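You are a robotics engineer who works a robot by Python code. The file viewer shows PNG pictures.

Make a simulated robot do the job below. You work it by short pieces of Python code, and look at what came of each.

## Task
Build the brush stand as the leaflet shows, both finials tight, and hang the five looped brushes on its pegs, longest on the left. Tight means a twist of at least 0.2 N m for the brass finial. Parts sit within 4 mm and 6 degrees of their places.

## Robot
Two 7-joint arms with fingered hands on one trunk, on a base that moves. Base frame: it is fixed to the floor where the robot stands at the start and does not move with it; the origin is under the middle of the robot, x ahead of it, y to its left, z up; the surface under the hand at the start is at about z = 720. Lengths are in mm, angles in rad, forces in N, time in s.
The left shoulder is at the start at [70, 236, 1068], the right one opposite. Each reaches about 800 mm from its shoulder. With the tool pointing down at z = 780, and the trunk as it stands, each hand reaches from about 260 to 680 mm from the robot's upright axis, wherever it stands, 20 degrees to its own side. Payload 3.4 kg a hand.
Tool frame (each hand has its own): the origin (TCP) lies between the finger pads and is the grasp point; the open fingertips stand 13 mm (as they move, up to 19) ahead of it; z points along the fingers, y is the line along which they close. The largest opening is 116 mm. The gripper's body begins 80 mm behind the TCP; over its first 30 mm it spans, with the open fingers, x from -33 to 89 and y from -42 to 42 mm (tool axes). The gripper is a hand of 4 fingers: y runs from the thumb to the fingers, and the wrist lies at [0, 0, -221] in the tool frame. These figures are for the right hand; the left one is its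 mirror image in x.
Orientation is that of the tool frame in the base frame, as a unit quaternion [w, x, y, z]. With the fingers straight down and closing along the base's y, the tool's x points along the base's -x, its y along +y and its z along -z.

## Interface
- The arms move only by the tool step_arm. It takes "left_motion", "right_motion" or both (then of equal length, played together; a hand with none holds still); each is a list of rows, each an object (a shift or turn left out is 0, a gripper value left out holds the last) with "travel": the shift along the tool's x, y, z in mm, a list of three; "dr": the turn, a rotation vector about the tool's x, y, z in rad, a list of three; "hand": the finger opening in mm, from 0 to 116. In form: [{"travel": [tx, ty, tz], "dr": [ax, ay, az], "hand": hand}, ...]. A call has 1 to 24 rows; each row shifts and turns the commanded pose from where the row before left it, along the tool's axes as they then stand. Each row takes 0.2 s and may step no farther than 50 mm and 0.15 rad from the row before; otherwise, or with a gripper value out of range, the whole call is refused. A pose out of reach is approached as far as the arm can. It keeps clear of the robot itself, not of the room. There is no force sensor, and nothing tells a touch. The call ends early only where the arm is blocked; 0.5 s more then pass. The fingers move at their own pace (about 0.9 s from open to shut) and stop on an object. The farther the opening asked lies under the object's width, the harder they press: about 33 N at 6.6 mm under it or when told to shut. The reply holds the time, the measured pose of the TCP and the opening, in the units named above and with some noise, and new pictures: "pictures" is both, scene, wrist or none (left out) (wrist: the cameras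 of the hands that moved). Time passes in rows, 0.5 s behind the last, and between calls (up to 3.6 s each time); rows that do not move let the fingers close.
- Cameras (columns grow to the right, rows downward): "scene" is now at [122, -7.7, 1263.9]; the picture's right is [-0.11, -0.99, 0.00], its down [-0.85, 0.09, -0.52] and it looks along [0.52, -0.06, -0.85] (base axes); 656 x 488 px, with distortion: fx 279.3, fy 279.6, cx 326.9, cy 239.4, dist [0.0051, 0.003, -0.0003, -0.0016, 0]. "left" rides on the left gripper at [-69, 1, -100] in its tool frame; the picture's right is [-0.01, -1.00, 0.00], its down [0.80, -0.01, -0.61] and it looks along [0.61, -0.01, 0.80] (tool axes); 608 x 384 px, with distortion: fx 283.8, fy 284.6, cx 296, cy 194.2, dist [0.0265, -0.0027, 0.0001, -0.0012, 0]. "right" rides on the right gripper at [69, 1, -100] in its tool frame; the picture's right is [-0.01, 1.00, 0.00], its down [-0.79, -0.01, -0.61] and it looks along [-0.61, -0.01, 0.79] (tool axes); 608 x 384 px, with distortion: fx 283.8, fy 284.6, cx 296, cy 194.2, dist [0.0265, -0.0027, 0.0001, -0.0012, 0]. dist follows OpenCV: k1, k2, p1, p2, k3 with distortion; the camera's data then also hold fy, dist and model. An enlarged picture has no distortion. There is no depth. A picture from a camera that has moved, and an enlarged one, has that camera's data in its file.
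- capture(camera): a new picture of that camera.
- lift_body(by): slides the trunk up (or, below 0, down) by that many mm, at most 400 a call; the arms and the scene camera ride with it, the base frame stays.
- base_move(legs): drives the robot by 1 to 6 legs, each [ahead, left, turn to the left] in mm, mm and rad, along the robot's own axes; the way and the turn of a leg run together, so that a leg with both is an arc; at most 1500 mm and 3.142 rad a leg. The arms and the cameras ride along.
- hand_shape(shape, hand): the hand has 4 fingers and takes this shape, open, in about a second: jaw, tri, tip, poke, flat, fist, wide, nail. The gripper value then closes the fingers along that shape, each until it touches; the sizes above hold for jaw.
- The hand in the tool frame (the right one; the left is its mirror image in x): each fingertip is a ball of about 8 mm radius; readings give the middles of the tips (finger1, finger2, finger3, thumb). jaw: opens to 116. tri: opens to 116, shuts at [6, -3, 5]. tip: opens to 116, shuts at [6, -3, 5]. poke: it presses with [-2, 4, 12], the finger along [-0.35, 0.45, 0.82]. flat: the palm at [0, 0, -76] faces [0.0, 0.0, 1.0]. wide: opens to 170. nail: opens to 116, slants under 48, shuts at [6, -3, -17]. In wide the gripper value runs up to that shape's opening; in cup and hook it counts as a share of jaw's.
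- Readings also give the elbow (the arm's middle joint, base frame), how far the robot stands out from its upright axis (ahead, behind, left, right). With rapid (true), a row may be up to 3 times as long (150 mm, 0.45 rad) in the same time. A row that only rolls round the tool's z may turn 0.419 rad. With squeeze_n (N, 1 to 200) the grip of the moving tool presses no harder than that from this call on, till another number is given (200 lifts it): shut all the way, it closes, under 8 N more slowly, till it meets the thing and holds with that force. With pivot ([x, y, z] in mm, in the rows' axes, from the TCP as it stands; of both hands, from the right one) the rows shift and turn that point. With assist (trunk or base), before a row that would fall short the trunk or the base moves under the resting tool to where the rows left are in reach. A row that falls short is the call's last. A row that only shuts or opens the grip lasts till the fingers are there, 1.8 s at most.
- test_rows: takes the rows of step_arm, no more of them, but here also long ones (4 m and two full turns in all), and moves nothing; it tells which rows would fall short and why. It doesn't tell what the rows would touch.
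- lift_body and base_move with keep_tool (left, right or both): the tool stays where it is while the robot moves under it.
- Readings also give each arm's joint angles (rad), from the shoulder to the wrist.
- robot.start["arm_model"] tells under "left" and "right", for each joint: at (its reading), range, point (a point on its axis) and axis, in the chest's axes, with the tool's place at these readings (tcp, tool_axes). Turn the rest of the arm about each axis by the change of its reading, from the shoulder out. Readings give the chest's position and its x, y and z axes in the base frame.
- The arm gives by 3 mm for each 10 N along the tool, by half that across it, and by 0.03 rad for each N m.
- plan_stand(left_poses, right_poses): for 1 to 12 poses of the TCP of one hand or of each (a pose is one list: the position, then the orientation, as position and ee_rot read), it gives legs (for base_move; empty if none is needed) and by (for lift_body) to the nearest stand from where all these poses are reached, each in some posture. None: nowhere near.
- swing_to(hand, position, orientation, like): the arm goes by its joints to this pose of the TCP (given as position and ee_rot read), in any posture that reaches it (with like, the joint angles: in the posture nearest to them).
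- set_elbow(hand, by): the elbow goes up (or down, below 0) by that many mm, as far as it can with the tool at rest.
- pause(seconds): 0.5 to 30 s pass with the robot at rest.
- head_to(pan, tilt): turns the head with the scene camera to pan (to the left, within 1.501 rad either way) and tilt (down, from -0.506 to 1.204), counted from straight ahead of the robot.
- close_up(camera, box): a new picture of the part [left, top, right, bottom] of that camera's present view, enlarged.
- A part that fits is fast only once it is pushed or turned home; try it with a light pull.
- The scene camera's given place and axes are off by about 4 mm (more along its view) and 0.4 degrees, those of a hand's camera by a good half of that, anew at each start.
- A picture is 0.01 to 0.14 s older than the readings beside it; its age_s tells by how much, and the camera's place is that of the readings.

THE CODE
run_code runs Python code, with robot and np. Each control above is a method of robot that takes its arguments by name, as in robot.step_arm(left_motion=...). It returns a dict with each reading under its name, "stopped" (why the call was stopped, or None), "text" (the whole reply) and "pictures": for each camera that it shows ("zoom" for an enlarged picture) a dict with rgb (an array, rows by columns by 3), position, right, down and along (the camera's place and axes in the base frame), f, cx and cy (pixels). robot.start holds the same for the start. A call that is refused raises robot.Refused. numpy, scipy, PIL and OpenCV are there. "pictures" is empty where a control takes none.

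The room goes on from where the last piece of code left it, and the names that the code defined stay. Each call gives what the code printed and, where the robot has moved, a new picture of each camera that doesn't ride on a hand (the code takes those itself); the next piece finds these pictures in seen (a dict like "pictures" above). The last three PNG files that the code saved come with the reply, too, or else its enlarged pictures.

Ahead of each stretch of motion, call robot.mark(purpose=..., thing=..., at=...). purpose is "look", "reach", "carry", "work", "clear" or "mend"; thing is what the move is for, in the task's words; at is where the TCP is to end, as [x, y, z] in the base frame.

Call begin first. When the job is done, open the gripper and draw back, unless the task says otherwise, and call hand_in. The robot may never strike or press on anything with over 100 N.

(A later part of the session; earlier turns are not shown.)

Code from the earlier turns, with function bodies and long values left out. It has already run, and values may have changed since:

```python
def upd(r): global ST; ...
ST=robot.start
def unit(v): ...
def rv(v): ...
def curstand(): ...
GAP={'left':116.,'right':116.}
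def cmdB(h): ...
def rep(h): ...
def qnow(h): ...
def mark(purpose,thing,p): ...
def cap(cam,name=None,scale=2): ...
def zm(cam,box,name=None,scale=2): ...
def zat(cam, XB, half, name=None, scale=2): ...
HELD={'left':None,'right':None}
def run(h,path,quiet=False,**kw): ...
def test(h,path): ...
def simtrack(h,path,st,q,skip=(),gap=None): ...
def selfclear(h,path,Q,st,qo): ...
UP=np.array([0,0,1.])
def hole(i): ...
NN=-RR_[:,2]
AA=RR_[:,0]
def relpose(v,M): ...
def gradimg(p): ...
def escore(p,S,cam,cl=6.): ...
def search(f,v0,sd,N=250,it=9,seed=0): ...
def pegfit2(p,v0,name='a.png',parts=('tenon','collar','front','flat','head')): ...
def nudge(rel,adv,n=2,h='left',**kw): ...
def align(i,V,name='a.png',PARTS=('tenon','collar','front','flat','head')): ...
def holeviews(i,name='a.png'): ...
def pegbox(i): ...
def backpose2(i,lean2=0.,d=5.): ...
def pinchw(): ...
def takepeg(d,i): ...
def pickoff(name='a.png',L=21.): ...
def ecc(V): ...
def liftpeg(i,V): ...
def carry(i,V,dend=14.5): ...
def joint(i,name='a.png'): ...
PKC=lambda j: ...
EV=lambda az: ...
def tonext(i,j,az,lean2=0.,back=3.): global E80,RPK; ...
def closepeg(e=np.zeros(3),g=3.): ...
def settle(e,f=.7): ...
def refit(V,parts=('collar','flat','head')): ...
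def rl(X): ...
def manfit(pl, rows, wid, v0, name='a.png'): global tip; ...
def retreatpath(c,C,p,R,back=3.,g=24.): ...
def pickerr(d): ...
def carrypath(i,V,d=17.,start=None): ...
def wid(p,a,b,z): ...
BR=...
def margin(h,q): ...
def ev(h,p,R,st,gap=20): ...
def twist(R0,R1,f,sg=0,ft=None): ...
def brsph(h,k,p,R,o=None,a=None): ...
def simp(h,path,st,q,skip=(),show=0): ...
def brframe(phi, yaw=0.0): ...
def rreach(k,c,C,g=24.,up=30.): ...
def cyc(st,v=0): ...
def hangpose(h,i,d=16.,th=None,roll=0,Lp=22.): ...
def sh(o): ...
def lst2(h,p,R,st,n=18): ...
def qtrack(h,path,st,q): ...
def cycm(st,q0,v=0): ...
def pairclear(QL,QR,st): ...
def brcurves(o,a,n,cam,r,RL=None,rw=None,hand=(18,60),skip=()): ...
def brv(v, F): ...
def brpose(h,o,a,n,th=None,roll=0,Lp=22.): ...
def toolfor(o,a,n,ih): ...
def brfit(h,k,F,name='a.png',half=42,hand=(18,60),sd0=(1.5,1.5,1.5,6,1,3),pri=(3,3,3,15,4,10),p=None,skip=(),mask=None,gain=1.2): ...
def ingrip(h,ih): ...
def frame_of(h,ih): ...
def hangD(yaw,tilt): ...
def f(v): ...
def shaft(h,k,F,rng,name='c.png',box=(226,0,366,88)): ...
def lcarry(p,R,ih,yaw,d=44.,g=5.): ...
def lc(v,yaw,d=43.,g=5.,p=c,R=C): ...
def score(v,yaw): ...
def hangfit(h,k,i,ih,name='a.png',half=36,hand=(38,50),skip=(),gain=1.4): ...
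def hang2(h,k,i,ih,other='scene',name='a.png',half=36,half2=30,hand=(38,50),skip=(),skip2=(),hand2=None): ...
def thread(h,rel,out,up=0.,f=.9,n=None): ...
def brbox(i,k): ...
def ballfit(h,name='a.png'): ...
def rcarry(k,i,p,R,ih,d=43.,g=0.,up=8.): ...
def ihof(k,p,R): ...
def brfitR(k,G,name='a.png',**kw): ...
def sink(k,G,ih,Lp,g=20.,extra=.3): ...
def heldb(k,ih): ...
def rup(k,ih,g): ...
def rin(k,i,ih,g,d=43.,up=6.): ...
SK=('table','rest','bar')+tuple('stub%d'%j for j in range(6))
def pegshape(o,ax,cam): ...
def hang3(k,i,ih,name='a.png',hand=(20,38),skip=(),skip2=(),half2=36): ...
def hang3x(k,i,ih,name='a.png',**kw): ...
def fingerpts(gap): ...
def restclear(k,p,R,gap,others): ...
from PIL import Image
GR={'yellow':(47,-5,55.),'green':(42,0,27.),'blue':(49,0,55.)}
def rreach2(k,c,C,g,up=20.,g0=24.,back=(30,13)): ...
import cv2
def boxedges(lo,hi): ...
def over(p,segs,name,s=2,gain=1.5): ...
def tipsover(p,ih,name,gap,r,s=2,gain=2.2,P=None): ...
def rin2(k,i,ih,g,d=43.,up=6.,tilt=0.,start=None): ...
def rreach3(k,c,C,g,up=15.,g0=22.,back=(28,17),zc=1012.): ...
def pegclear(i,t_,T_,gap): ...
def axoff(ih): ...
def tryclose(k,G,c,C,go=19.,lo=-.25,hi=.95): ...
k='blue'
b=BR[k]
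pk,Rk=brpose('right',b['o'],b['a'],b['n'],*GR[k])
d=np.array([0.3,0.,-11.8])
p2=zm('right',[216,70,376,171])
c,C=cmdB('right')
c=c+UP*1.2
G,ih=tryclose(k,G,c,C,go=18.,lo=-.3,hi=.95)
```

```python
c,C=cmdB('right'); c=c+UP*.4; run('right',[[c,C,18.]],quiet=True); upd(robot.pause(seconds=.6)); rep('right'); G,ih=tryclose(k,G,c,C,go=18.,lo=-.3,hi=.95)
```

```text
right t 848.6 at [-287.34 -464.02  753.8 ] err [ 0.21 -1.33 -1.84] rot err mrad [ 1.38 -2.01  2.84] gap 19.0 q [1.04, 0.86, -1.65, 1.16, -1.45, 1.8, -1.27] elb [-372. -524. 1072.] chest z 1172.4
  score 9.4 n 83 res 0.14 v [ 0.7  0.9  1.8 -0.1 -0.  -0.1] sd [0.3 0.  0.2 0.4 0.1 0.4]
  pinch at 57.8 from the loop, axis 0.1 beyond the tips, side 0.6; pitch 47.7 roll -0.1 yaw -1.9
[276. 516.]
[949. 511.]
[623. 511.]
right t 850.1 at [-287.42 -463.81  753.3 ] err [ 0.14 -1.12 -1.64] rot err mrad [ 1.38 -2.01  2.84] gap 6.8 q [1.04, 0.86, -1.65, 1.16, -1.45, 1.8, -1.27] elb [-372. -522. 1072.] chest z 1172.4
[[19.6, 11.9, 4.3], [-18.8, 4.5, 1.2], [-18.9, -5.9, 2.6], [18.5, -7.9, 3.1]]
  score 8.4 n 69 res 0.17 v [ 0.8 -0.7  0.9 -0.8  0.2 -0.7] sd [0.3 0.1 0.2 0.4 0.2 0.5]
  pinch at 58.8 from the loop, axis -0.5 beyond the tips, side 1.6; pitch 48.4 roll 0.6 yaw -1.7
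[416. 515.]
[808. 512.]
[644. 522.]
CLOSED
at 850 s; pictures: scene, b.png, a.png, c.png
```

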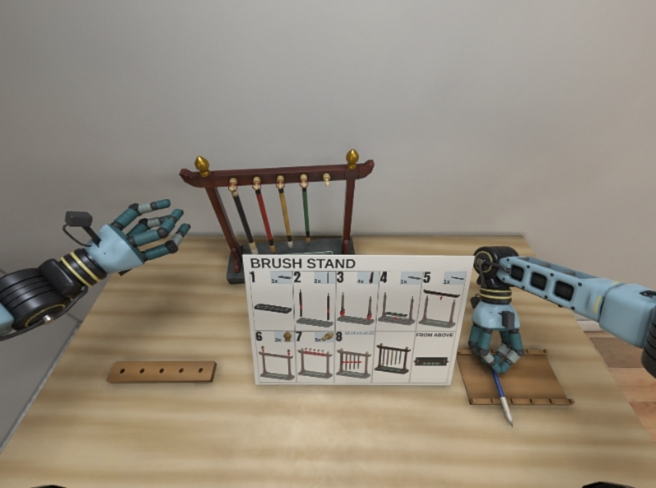

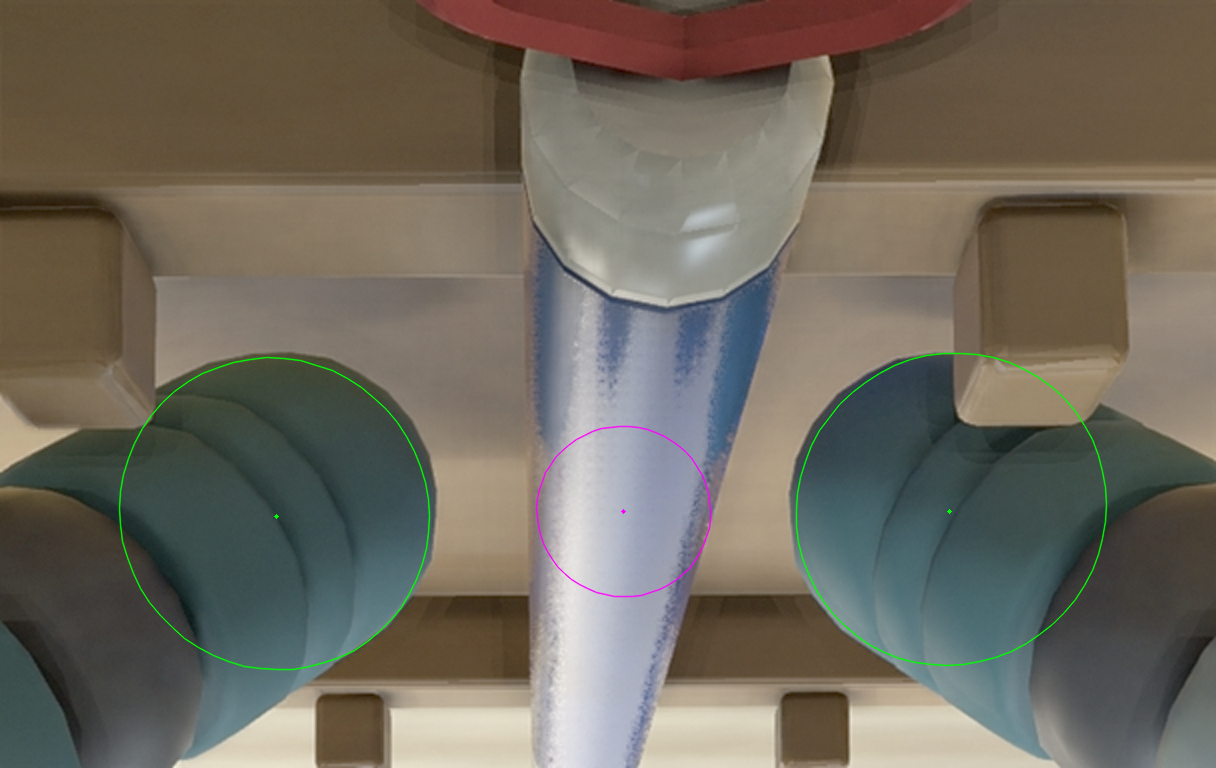

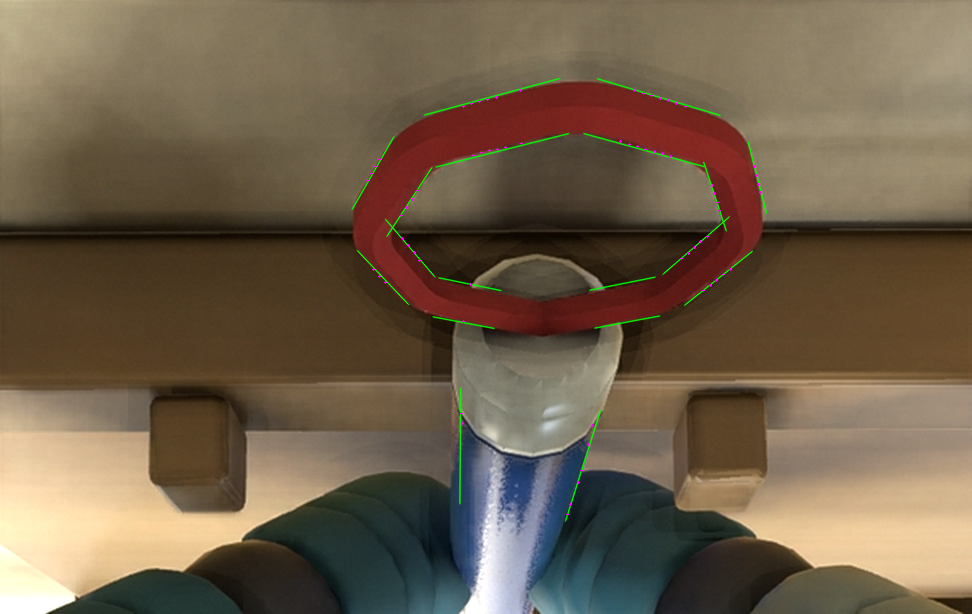

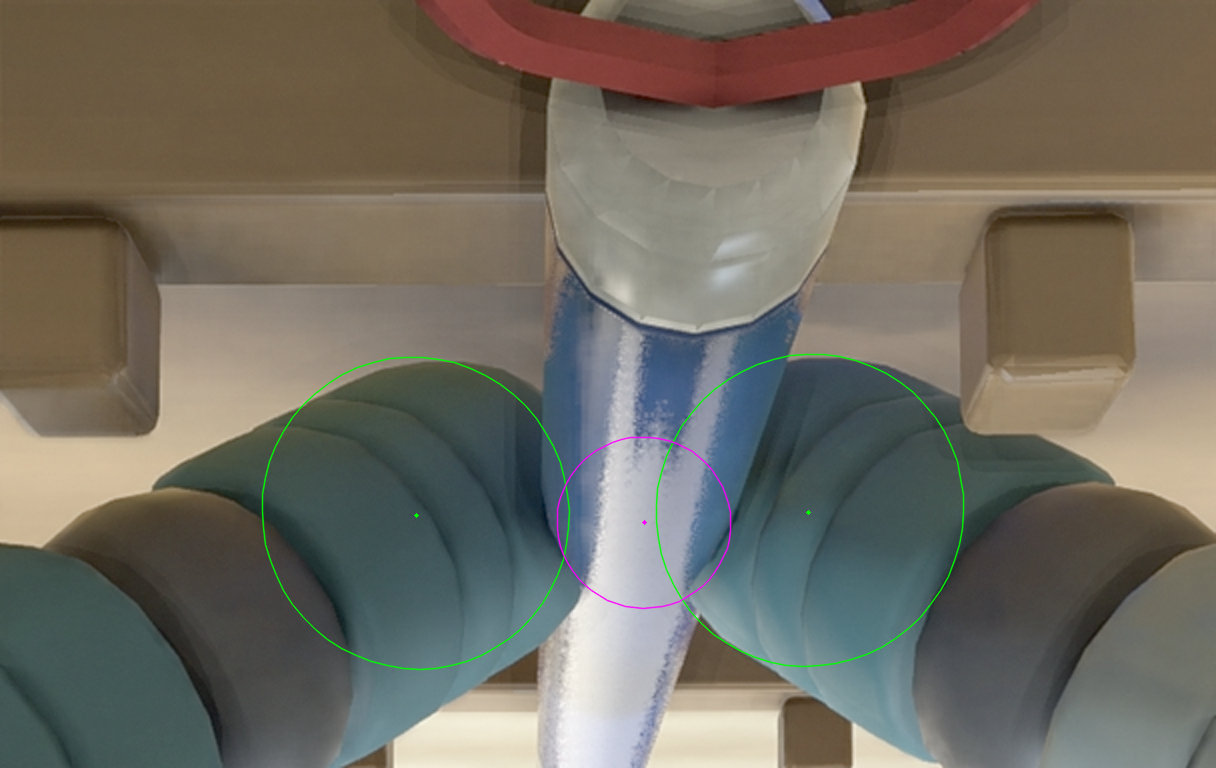

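```python
c,C=cmdB('right'); g=GAP['right']; mark('carry','blue brush',toolfor(hole(4)-NN*17,-UP,-NN,ih)[0]); run('right',[[c+UP*z,C,g] for z in (4,12,21)])
G,ih2,p=brfitR(k,frame_of('right',ih),hand=(20,44),pri=(4,4,4,10,4,12),sd0=(1,1,2.5,3,1,5)); ingrip('right',ih2); print(ST['right_fingertips'])
p2=zm('right',[216,90,376,191]); tipsover(p2,ih2,'b.png',3.8,b['r'])
HELD['right']=heldb(k,ih2); P=rup(k,ih2,g); st=curstand(); Q=simp('right',P,st,qnow('right'),skip=SK); print(selfclear('right',P,Q,st,qnow('left')))
for tilt in (0,2,3):
    P2=rin2(k,4,ih2,g,d=42.,tilt=tilt,start=P[-1][:2]); Q2=simp('right',P2,st,Q[-1],skip=SK)
```

```text
right t 851.3 at [-290.49 -464.23  773.3 ] err [-2.94 -1.54 -2.64] rot err mrad [ 1.38 -2.01  2.84] gap 6.8 q [1.08, 0.92, -1.63, 1.24, -1.44, 1.83, -1.24] elb [-381. -535. 1081.] chest z 1172.4
  score 8.5 n 72 res 0.19 v [ 0.9 -1.8  0.1 -0.2 -0.1 -0. ] sd [0.3 0.1 0.2 0.4 0.2 0.5]
  pinch at 58.8 from the loop, axis -0.8 beyond the tips, side 1.6; pitch 48.4 roll 0.8 yaw -1.7
[[19.6, 11.9, 4.3], [-18.8, 4.5, 1.2], [-18.9, -5.9, 2.6], [18.5, -7.9, 3.1]]
[423. 364.]
[802. 361.]
[643. 377.]
right 16 ok True margin 0.13 maxstep 0.12 {} end [ 1.34  1.47 -1.4   2.17 -2.11  1.07 -0.74]
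{'trunk': 244, 'own': 138, 'other': 578, 'hand-other': 530}
right 11 ok True margin 0.34 maxstep 0.12 {'leaf': (17, 'hand', 10), 'rail2': (23, 'held', 10), 'peg4': (1, 'held', 10)} end [ 1.37  0.35 -1.49  1.74 -2.47  1.44 -0.26]
right 11 ok True margin 0.34 maxstep 0.12 {'leaf': (20, 'hand', 10), 'rail2': (23, 'held', 10), 'peg4': (1, 'held', 10)} end [ 1.38  0.35 -1.48  1.73 -2.42  1.45 -0.27]
right 11 ok True margin 0.34 maxstep 0.12 {'leaf': (21, 'hand', 10), 'rail2': (23, 'held', 10), 'peg4': (1, 'held', 10)} end [ 1.39  0.35 -1.48  1.72 -2.39  1.45 -0.28]
at 851 s; pictures: scene, a.png, b.png
```

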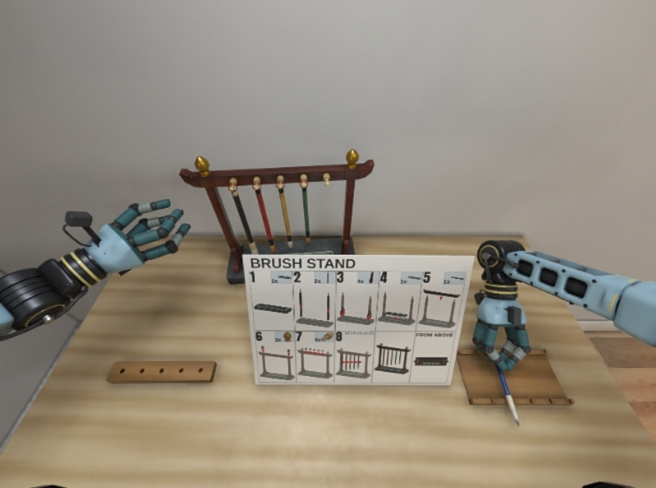

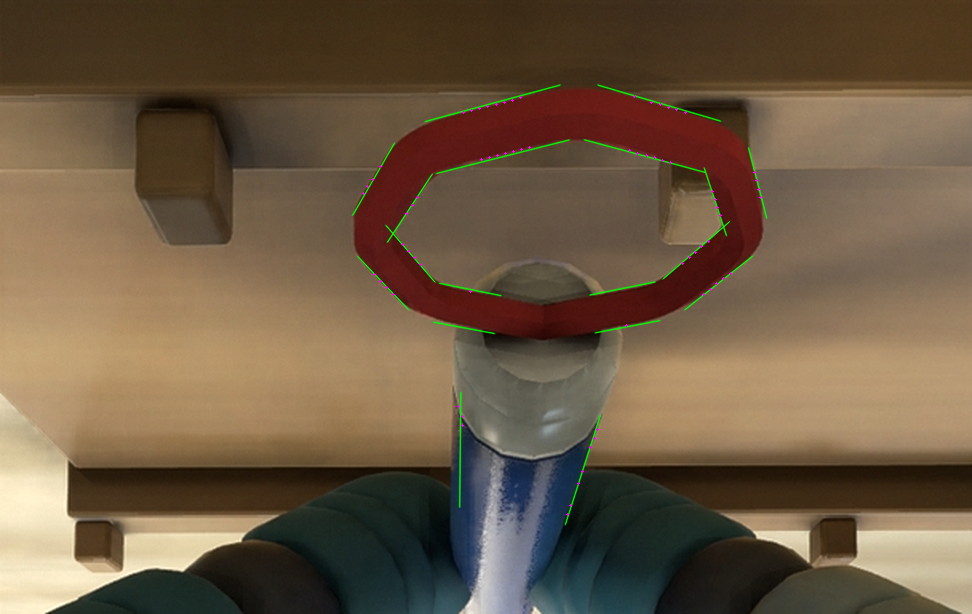

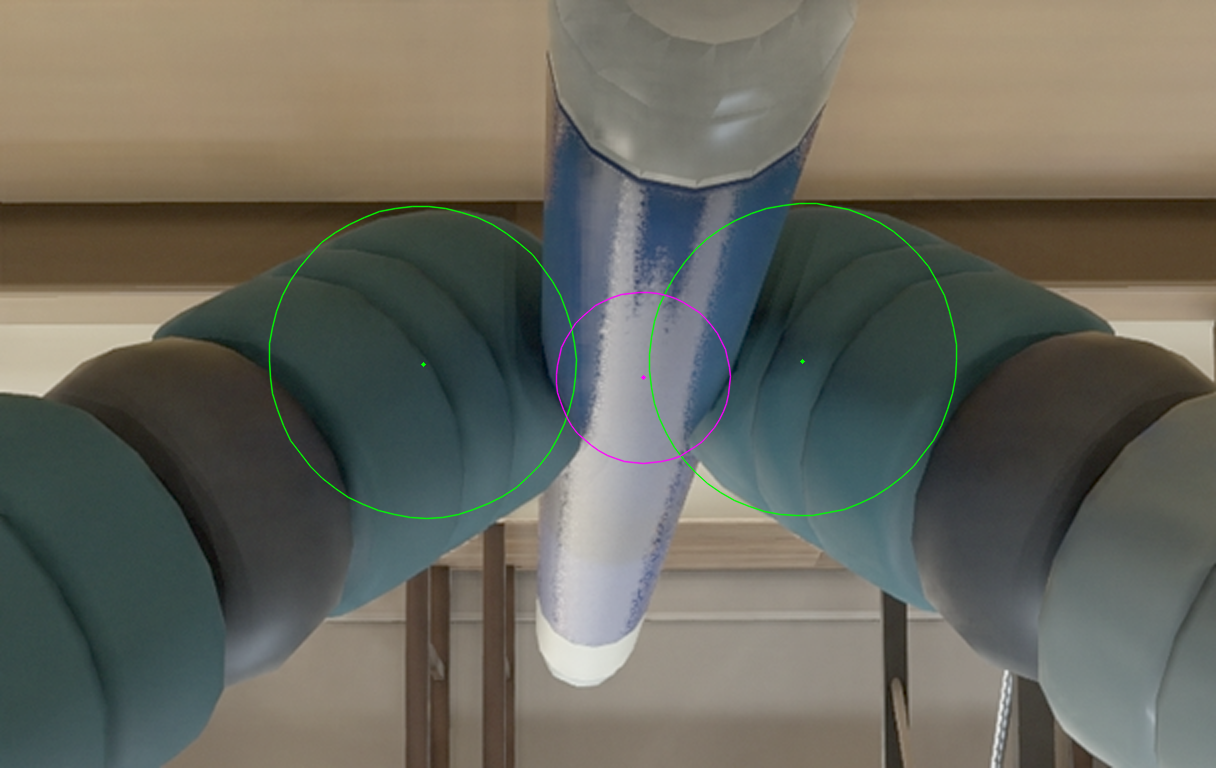

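```python
assert test('right',P); run('right',P)
G,ih,p=brfitR(k,frame_of('right',ih2),hand=(20,44),pri=(4,4,4,10,3,8),sd0=(1,1,2.5,3,1,3)); L_,e_=ingrip('right',ih); print(ST['right_fingertips'])
assert np.linalg.norm(e_)<3.2 and abs(L_-58.8)<2
HELD['right']=heldb(k,ih); P=rin2(k,4,ih,g,d=43.,tilt=.7); ok,mj,w,Q=simtrack('right',P,curstand(),qnow('right'),gap=10); sc=selfclear('right',P,Q,curstand(),qnow('left')); print(len(P),ok,mj,w,sc)
assert ok and w.get('leaf',(99,))[0]>11 and sc['hand-other']>15 and all(v[0]>8 for k_,v in w.items() if k_!='peg4') and test('right',P)
run('right',P)
rel,ih=hang3x(k,4,ih); print(ST['right_fingertips']); cap('right','b.png'); cap('left','c.png');
```

```text
every row is in reach
right t 855.0 at [-104.69 -440.49  978.  ] err [-0.89 -0.48  0.64] rot err mrad [-0.85  1.14 -1.2 ] gap 6.8 q [1.28, 1.48, -1.33, 2.18, -2.11, 1.08, -0.75] elb [-493. -606. 1165.] chest z 1172.4
  score 9.1 n 72 res 0.11 v [-0.7 -1.8  0.5  0.  -0.8  0.3] sd [0.2 0.1 0.3 0.4 0.2 0.5]
  pinch at 58.9 from the loop, axis -0.8 beyond the tips, side 0.6; pitch 48.0 roll 0.7 yaw -2.5
[[19.6, 11.9, 4.3], [-18.8, 4.5, 1.2], [-18.9, -5.9, 2.6], [18.5, -7.9, 3.1]]
11 True 0.34 {'leaf': (17, 'hand', 10), 'rail1': (32, 'held', 10), 'rail2': (24, 'held', 10), 'peg4': (2, 'held', 10), 'peg3': (31, 'hand', 10), 'br3': (23, 'hand', 10)} {'trunk': 386, 'own': 138, 'other': 255, 'hand-other': 211}
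every row is in reach
right t 858.4 at [ -50.81 -107.71  963.4 ] err [ 0.45 -2.39  0.56] rot err mrad [ 2.7   1.45 -1.3 ] gap 6.8 q [1.4, 0.37, -1.51, 1.77, -2.44, 1.45, -0.25] elb [-284. -410. 1128.] chest z 1169.9
  score 8.9 n 81 res 0.14 v [-0.1 -0.8  0.3  1.6  2.2 -0.4] sd [0.2 0.  0.3 0.4 0.2 0.5]
  score 7.0 n 80 res 0.14 v [ 0.1 -3.4  0.4  0.  -0.  -0.2] sd [0.2 0.  0.3 0.4 0.2 0.5]
  peg [-2.2 -1.3 -0.9] [-0.1 -1.6 -0. ] side-view shift [-0.4  0.6] res 0.18 | loop right/up/out [ 2.28  1.74 40.63] loop yaw -1.7 tilt (tip out, tip right) [0.4 2.1]
  pinch at 58.8 from the loop, axis -0.5 beyond the tips, side 0.2; pitch 48.3 roll -1.0 yaw -0.3
[[18.5, 9.8, 3.7], [-18.8, 4.5, 1.2], [-18.9, -5.9, 2.6], [19.0, -8.8, 3.8]]
at 858 s; pictures: scene, a.png, b.png, c.png
```

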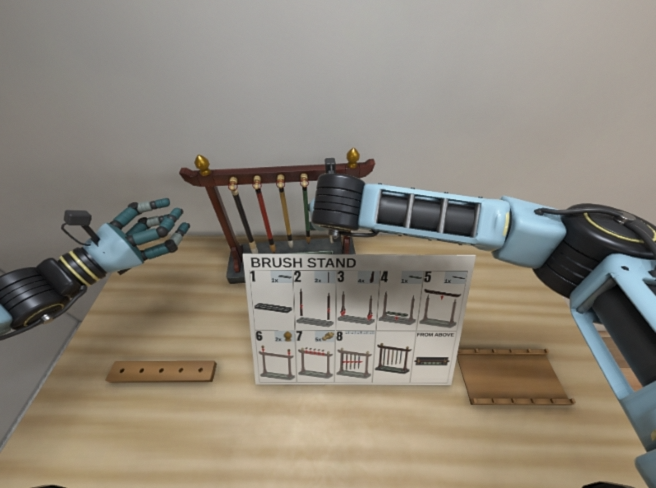

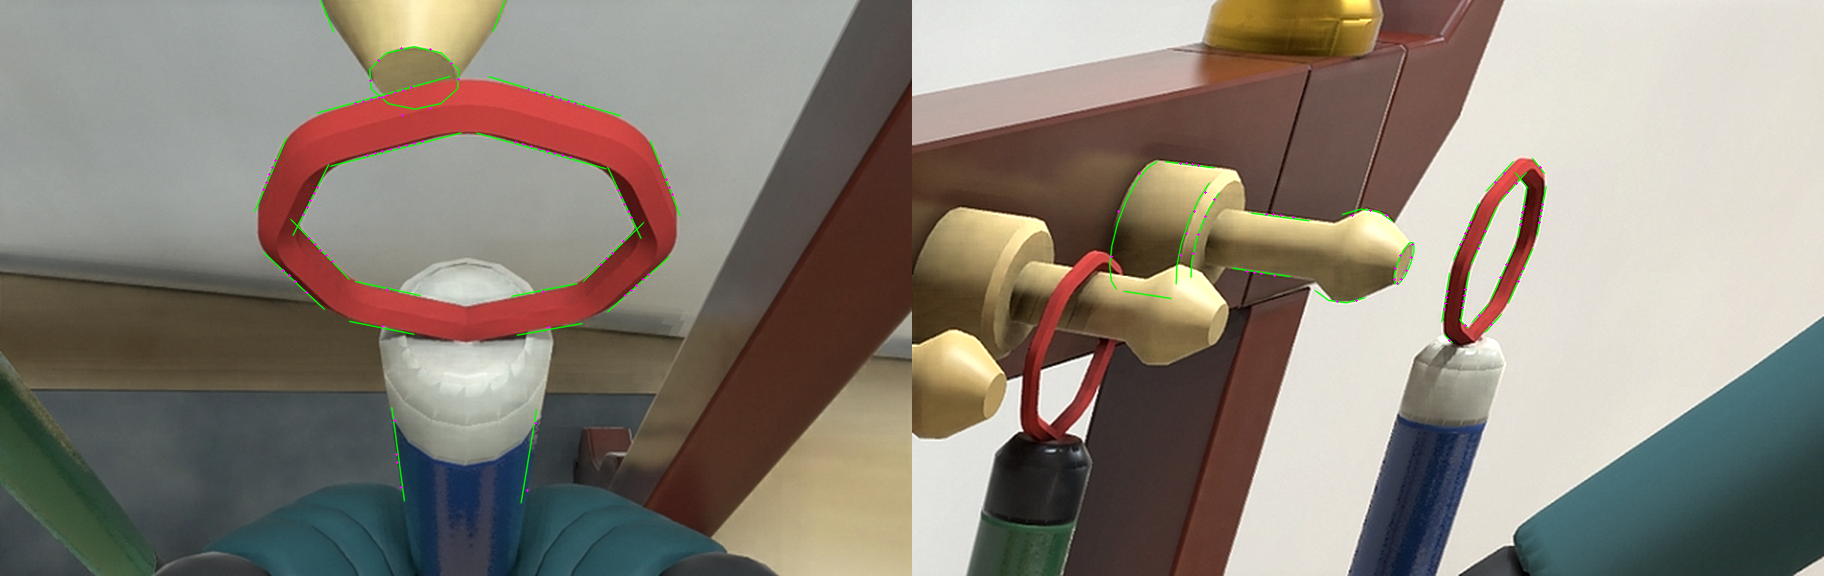

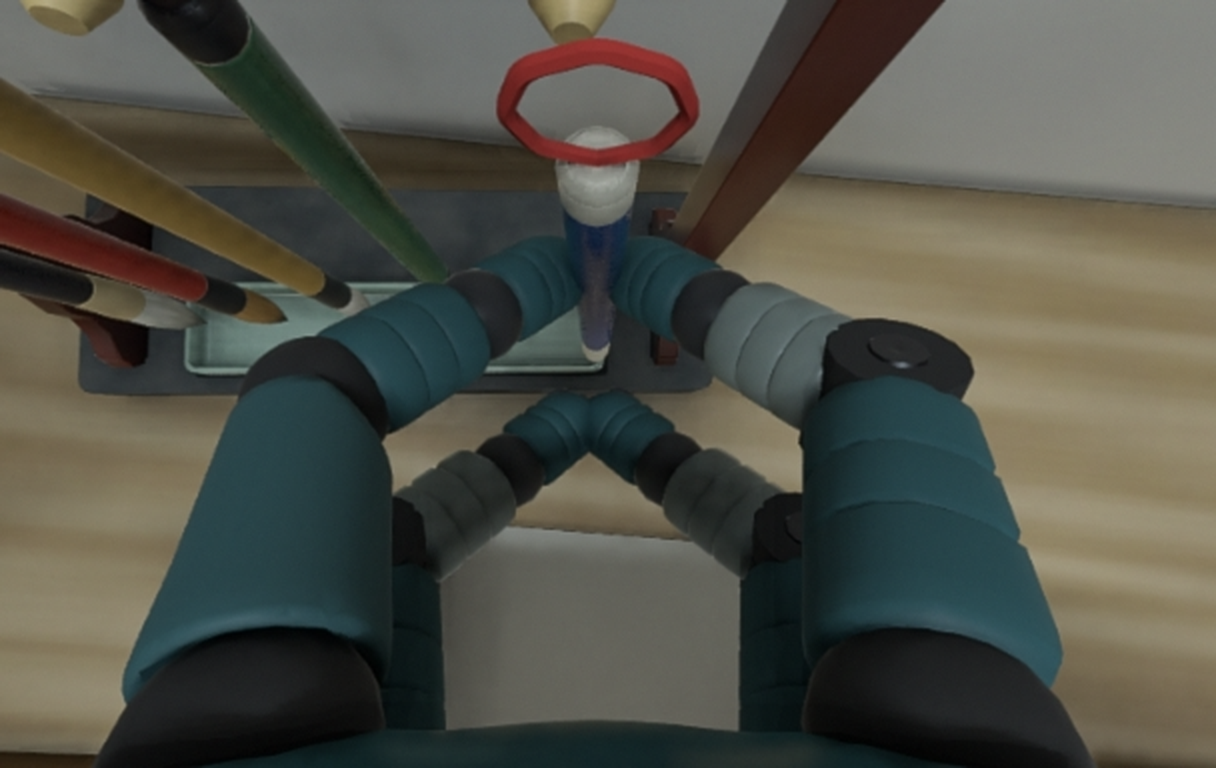

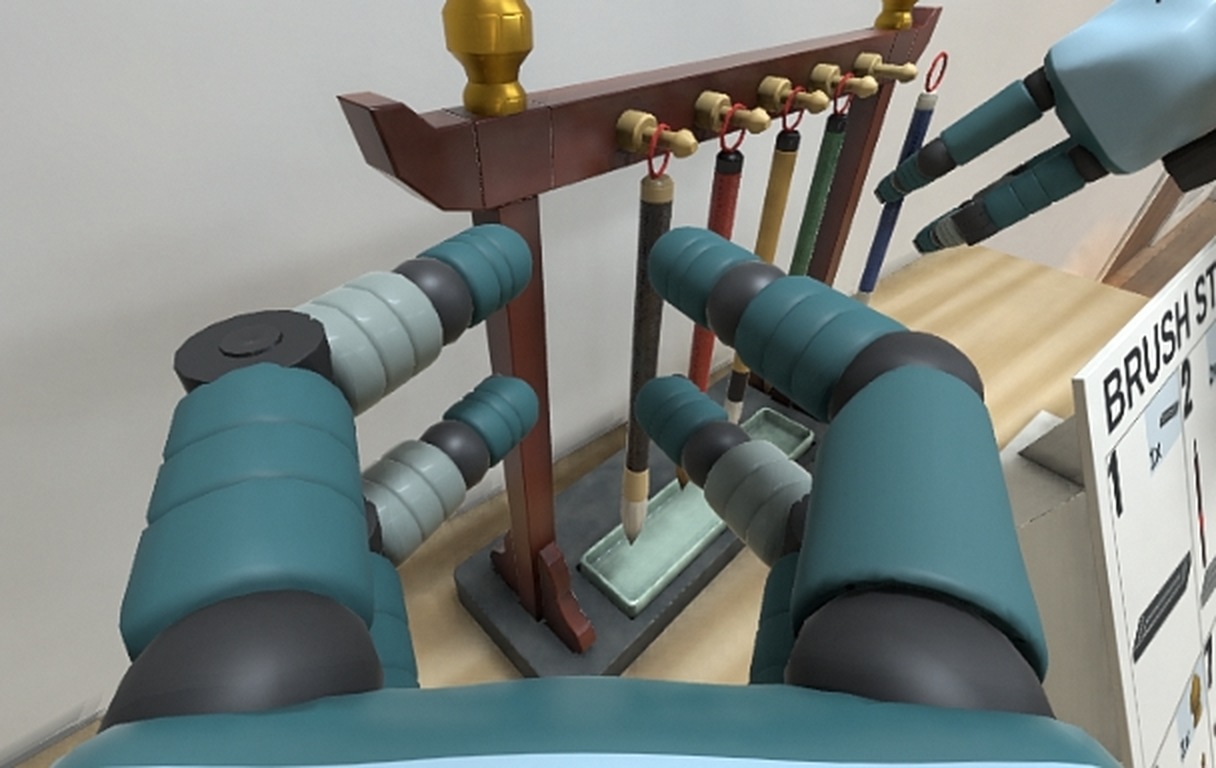

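```python
c,C=cmdB('right'); o_=c+C@ih[0]; d=-AA*2.0-UP*1.3; rows=[]
for f_,s_ in ((.6,3.5),(1.,7.8)):
    Rr=rv(NN*np.radians(1.7)*f_); rows.append([o_+d*f_+NN*s_-Rr@C@ih[0],Rr@C,g])
run('right',rows); rel,ih=hang3x(k,4,ih); print(ST['right_fingertips'])
```

```text
right t 859.1 at [ -43.56 -103.68  962.9 ] err [ 0.32 -3.04  1.44] rot err mrad [-2.2   0.72  1.42] gap 6.8 q [1.39, 0.36, -1.5, 1.73, -2.43, 1.42, -0.26] elb [-284. -405. 1123.] chest z 1169.9
  score 8.8 n 78 res 0.12 v [ 0.1 -1.8 -1.2  0.   0.2  0.1] sd [0.2 0.  0.3 0.4 0.2 0.5]
  score 8.3 n 74 res 0.13 v [ 0.1 -1.9 -1.2  0.2  0.8 -0.3] sd [0.2 0.  0.3 0.4 0.2 0.5]
  peg [-2.2 -0.4 -1.6] [ 0.2 -2.2 -0.1] side-view shift [ 0.1 -0.2] res 0.18 | loop right/up/out [-0.21  0.47 32.95] loop yaw -1.8 tilt (tip out, tip right) [0.5 1.4]
  pinch at 58.8 from the loop, axis -0.6 beyond the tips, side 0.9; pitch 48.2 roll -1.0 yaw 0.5
[[18.5, 9.8, 3.7], [-18.8, 4.5, 1.2], [-18.9, -5.9, 2.6], [19.0, -8.8, 3.8]]
at 859 s; pictures: scene, a.png
```

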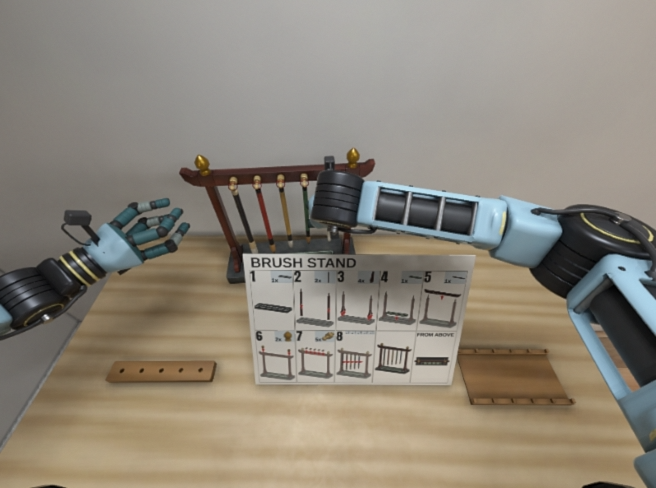

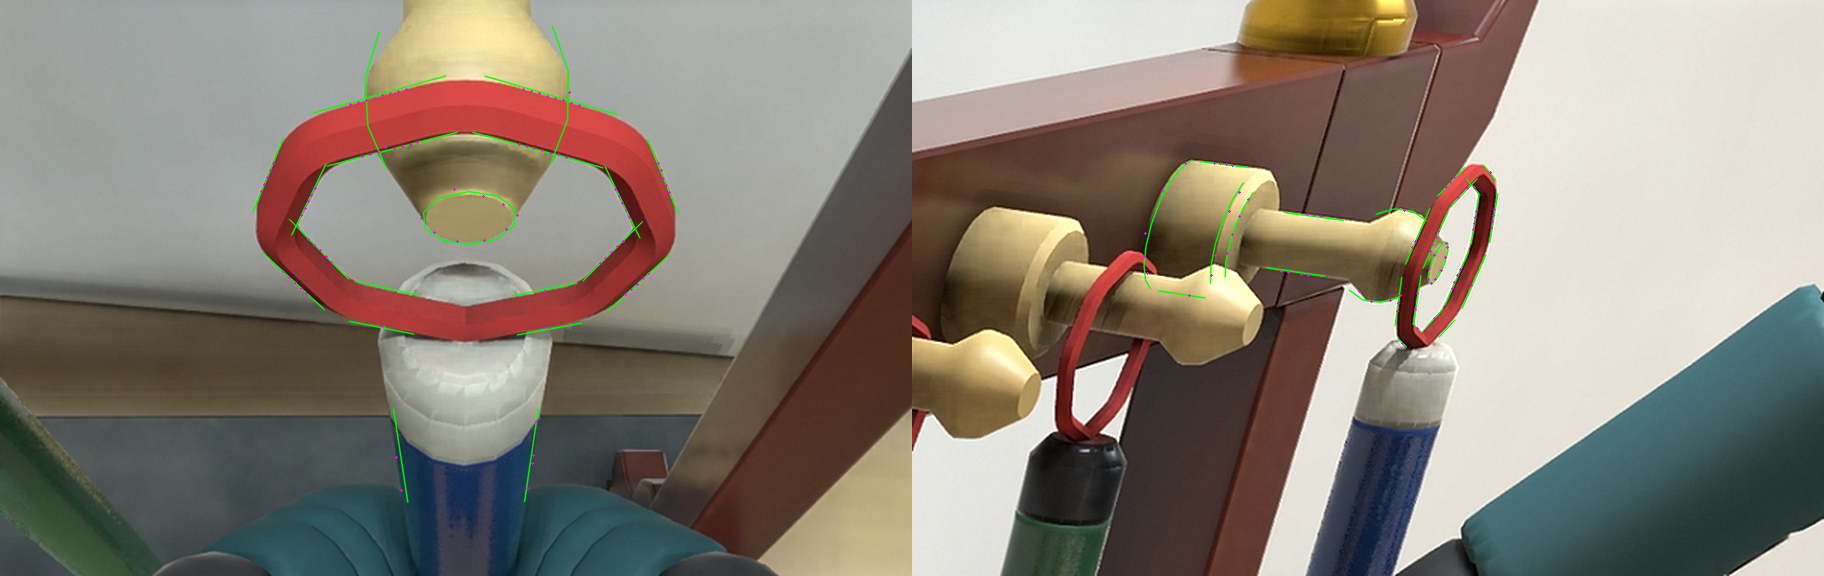

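```python
c,C=cmdB('right'); d=AA*.6+UP*.5
run('right',[[c+d+NN*s_,C,g] for s_ in (3.,7.5,12.5,16.2)]); rel,ih=hang3x(k,4,ih); print(ST['right_fingertips'])
```

```text
right t 860.5 at [ -29.32 -102.65  961.7 ] err [-1.62 -2.96 -0.26] rot err mrad [-2.2   0.72  1.42] gap 6.8 q [1.4, 0.34, -1.5, 1.66, -2.43, 1.38, -0.29] elb [-281. -397. 1124.] chest z 1169.9
  score 7.5 n 68 res 0.11 v [ 1.6 -0.9  0.1  0.1 -0.2 -0.2] sd [0.2 0.  0.3 0.4 2.4 0.5]
  score 7.6 n 73 res 0.15 v [ 1.6 -1.   0.1  0.2  1.7 -0.2] sd [0.2 0.  0.3 0.4 0.2 0.5]
  peg [-1.3 -0.7 -0.6] [-0.2 -1.3  0.1] side-view shift [0.1 0.2] res 0.22 | loop right/up/out [-1.02 -0.26 18.04] loop yaw -1.8 tilt (tip out, tip right) [0.4 2.9]
  pinch at 58.8 from the loop, axis -0.6 beyond the tips, side 2.5; pitch 48.2 roll -0.9 yaw 2.1
[[18.5, 9.8, 3.7], [-18.8, 4.5, 1.2], [-18.9, -5.9, 2.6], [19.0, -8.8, 3.8]]
at 860 s; pictures: scene, a.png
```

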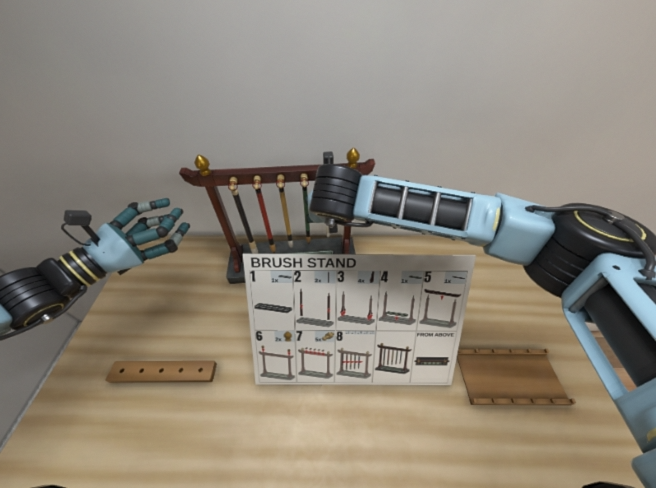

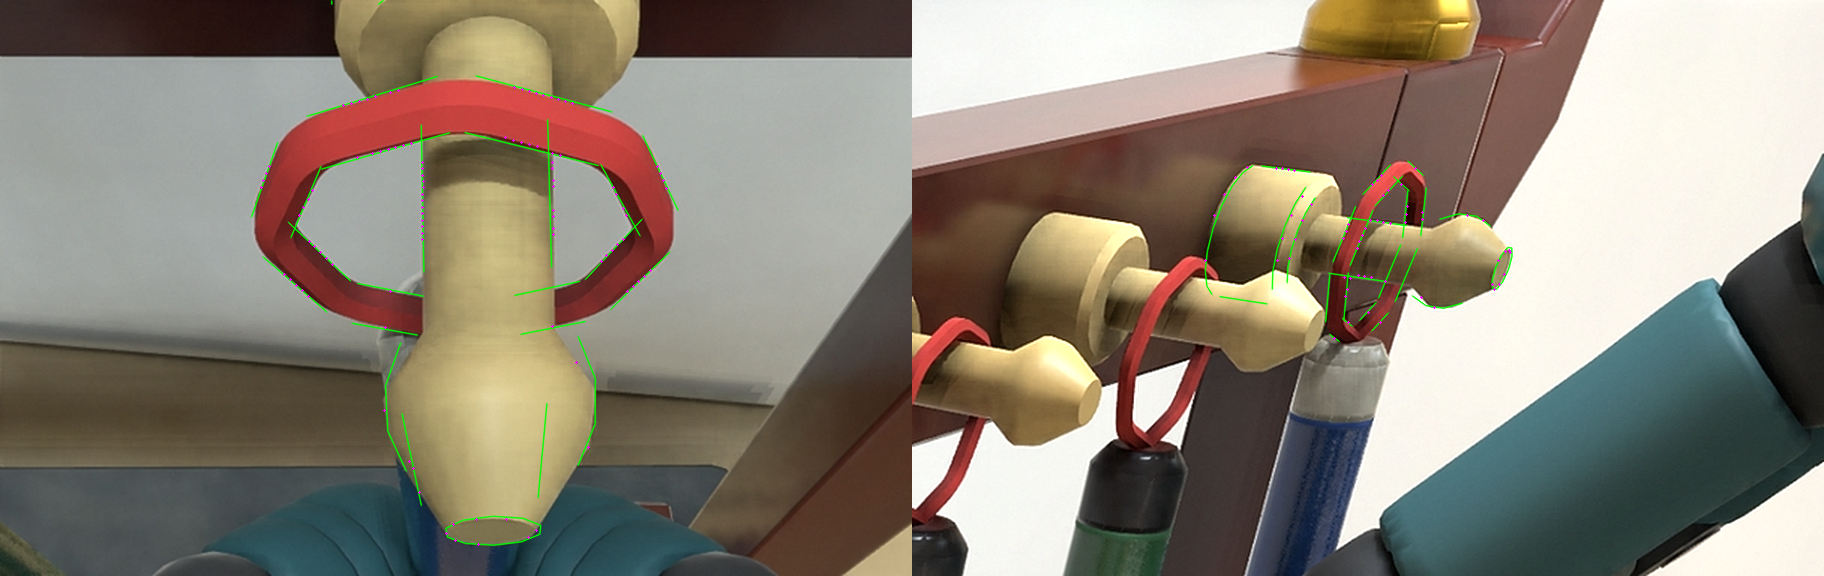

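```python
c,C=cmdB('right'); d=-UP*4.1+NN*.8+AA*1.2
run('right',[[c+d*.6,C,g],[c+d,C,g]]); zat('left',hole(4)-NN*20-UP*8,36,'b.png')
mark('clear','blue brush',c+d-NN*28+UP*17); run('right',[[c+d,C,21.]]*2); HELD['right']=None; brbox(4,k)
zat('left',hole(4)-NN*20-UP*8,36,'a.png'); cap('right','c.png');
```

```text
right t 861.2 at [ -25.67 -103.31  958.2 ] err [ 1.11 -2.5   0.34] rot err mrad [-2.2   0.72  1.42] gap 6.8 q [1.39, 0.34, -1.5, 1.66, -2.43, 1.37, -0.29] elb [-281. -400. 1124.] chest z 1169.9
right t 862.5 at [ -25.74 -103.1   958.2 ] err [ 1.04 -2.29  0.34] rot err mrad [-2.26 -1.86  1.56] gap 22.3 q [1.39, 0.34, -1.5, 1.66, -2.43, 1.37, -0.29] elb [-281. -400. 1124.] chest z 1169.9
at 863 s; pictures: scene, b.png, a.png, c.png
```

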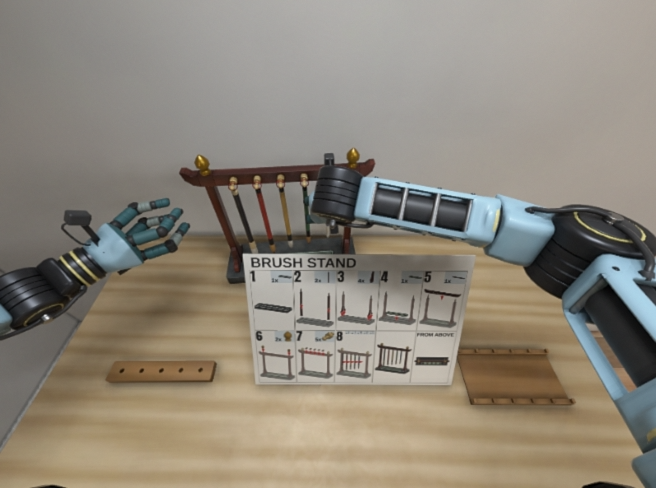

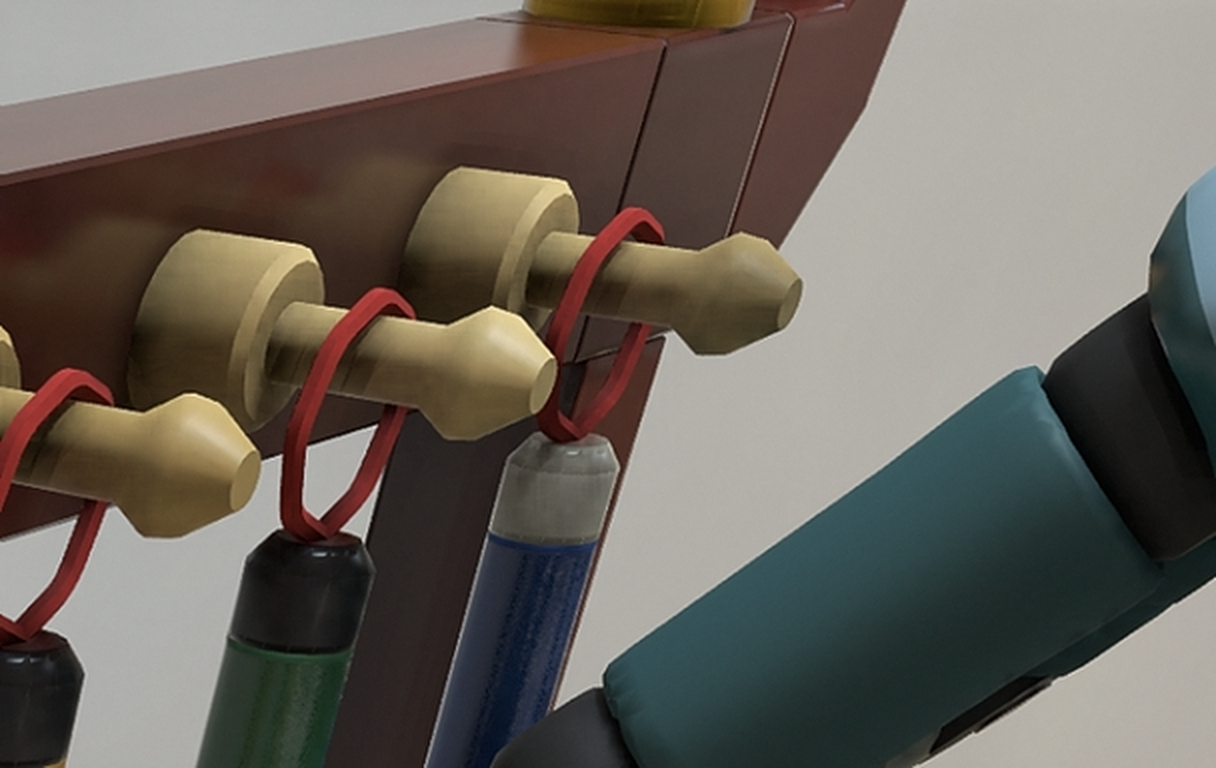

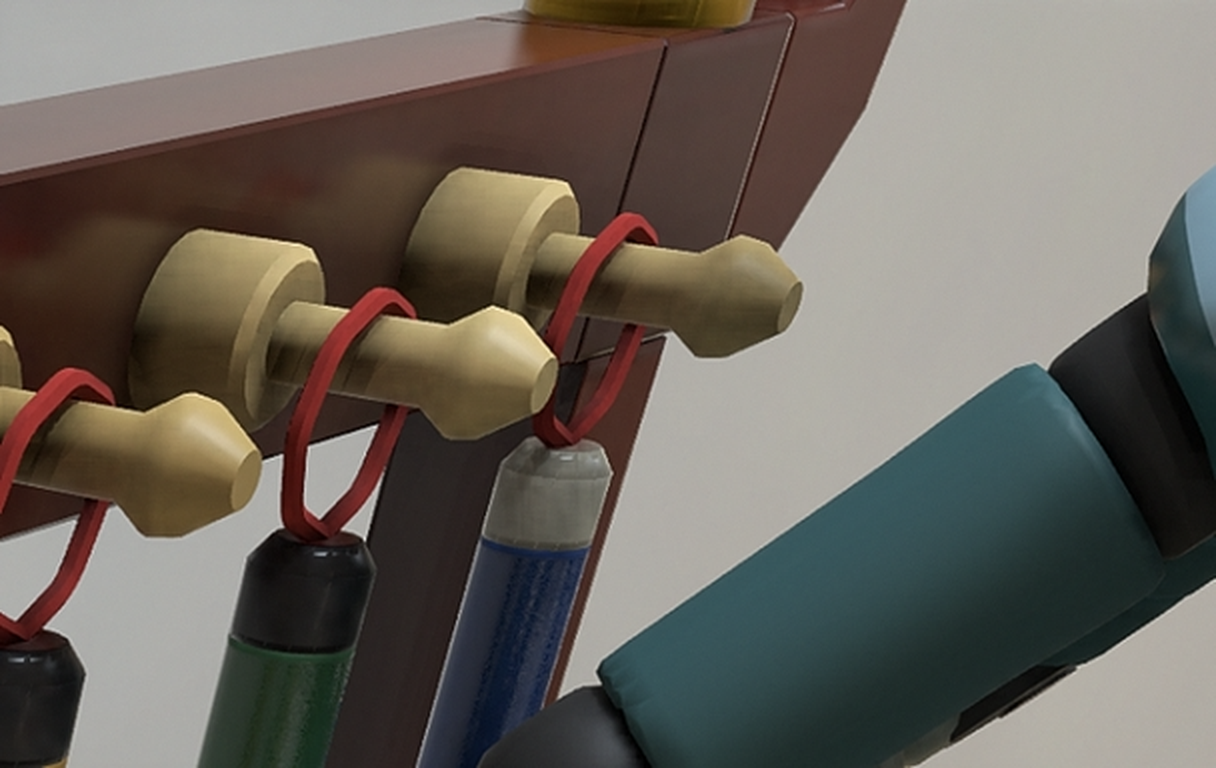

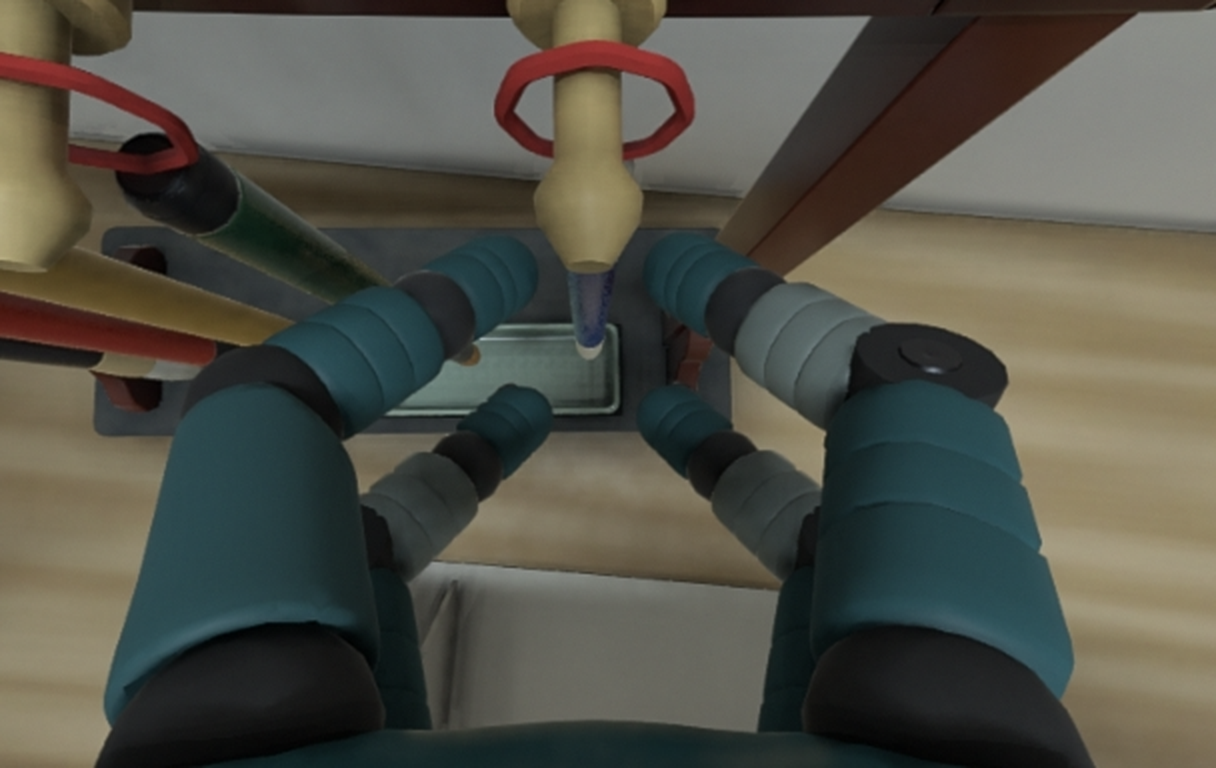

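```python
A=np.array(Image.open('b.png').convert('L')).astype(np.float32); B=np.array(Image.open('a.png').convert('L')).astype(np.float32); print(A.shape)
def shift(box):
    l,t,r_,b_=box; a=cv2.GaussianBlur(A,(0,0),1.2); b2=cv2.GaussianBlur(B,(0,0),1.2); M=np.array([[1,0,l],[0,1,t]],np.float32)
    _,M=cv2.findTransformECC(a[t:b_,l:r_],b2,M,cv2.MOTION_TRANSLATION,(3,100,1e-6),None,1); return (M[:,2]-[l,t]).round(2)
for n,bx in dict(head4=(690,220,815,330),collar4=(420,155,590,230),head3=(440,295,530,450),collar3=(150,220,335,300),head2=(120,385,270,545),seam=(620,10,830,160)).items(): print(n,shift(bx))
zat('left',hole(4)-NN*14,20,'a.png'); zat('left',hole(3)-NN*14,20,'b.png');
```

```text
(768, 1216)
head4 [-0.22  2.34]
collar4 [0.73 0.81]
head3 [ 0.82 -0.47]
collar3 [ 0.92 -0.46]
head2 [ 0.99 -0.49]
seam [ 0.63 -0.2 ]
at 863 s; pictures: a.png, b.png
```

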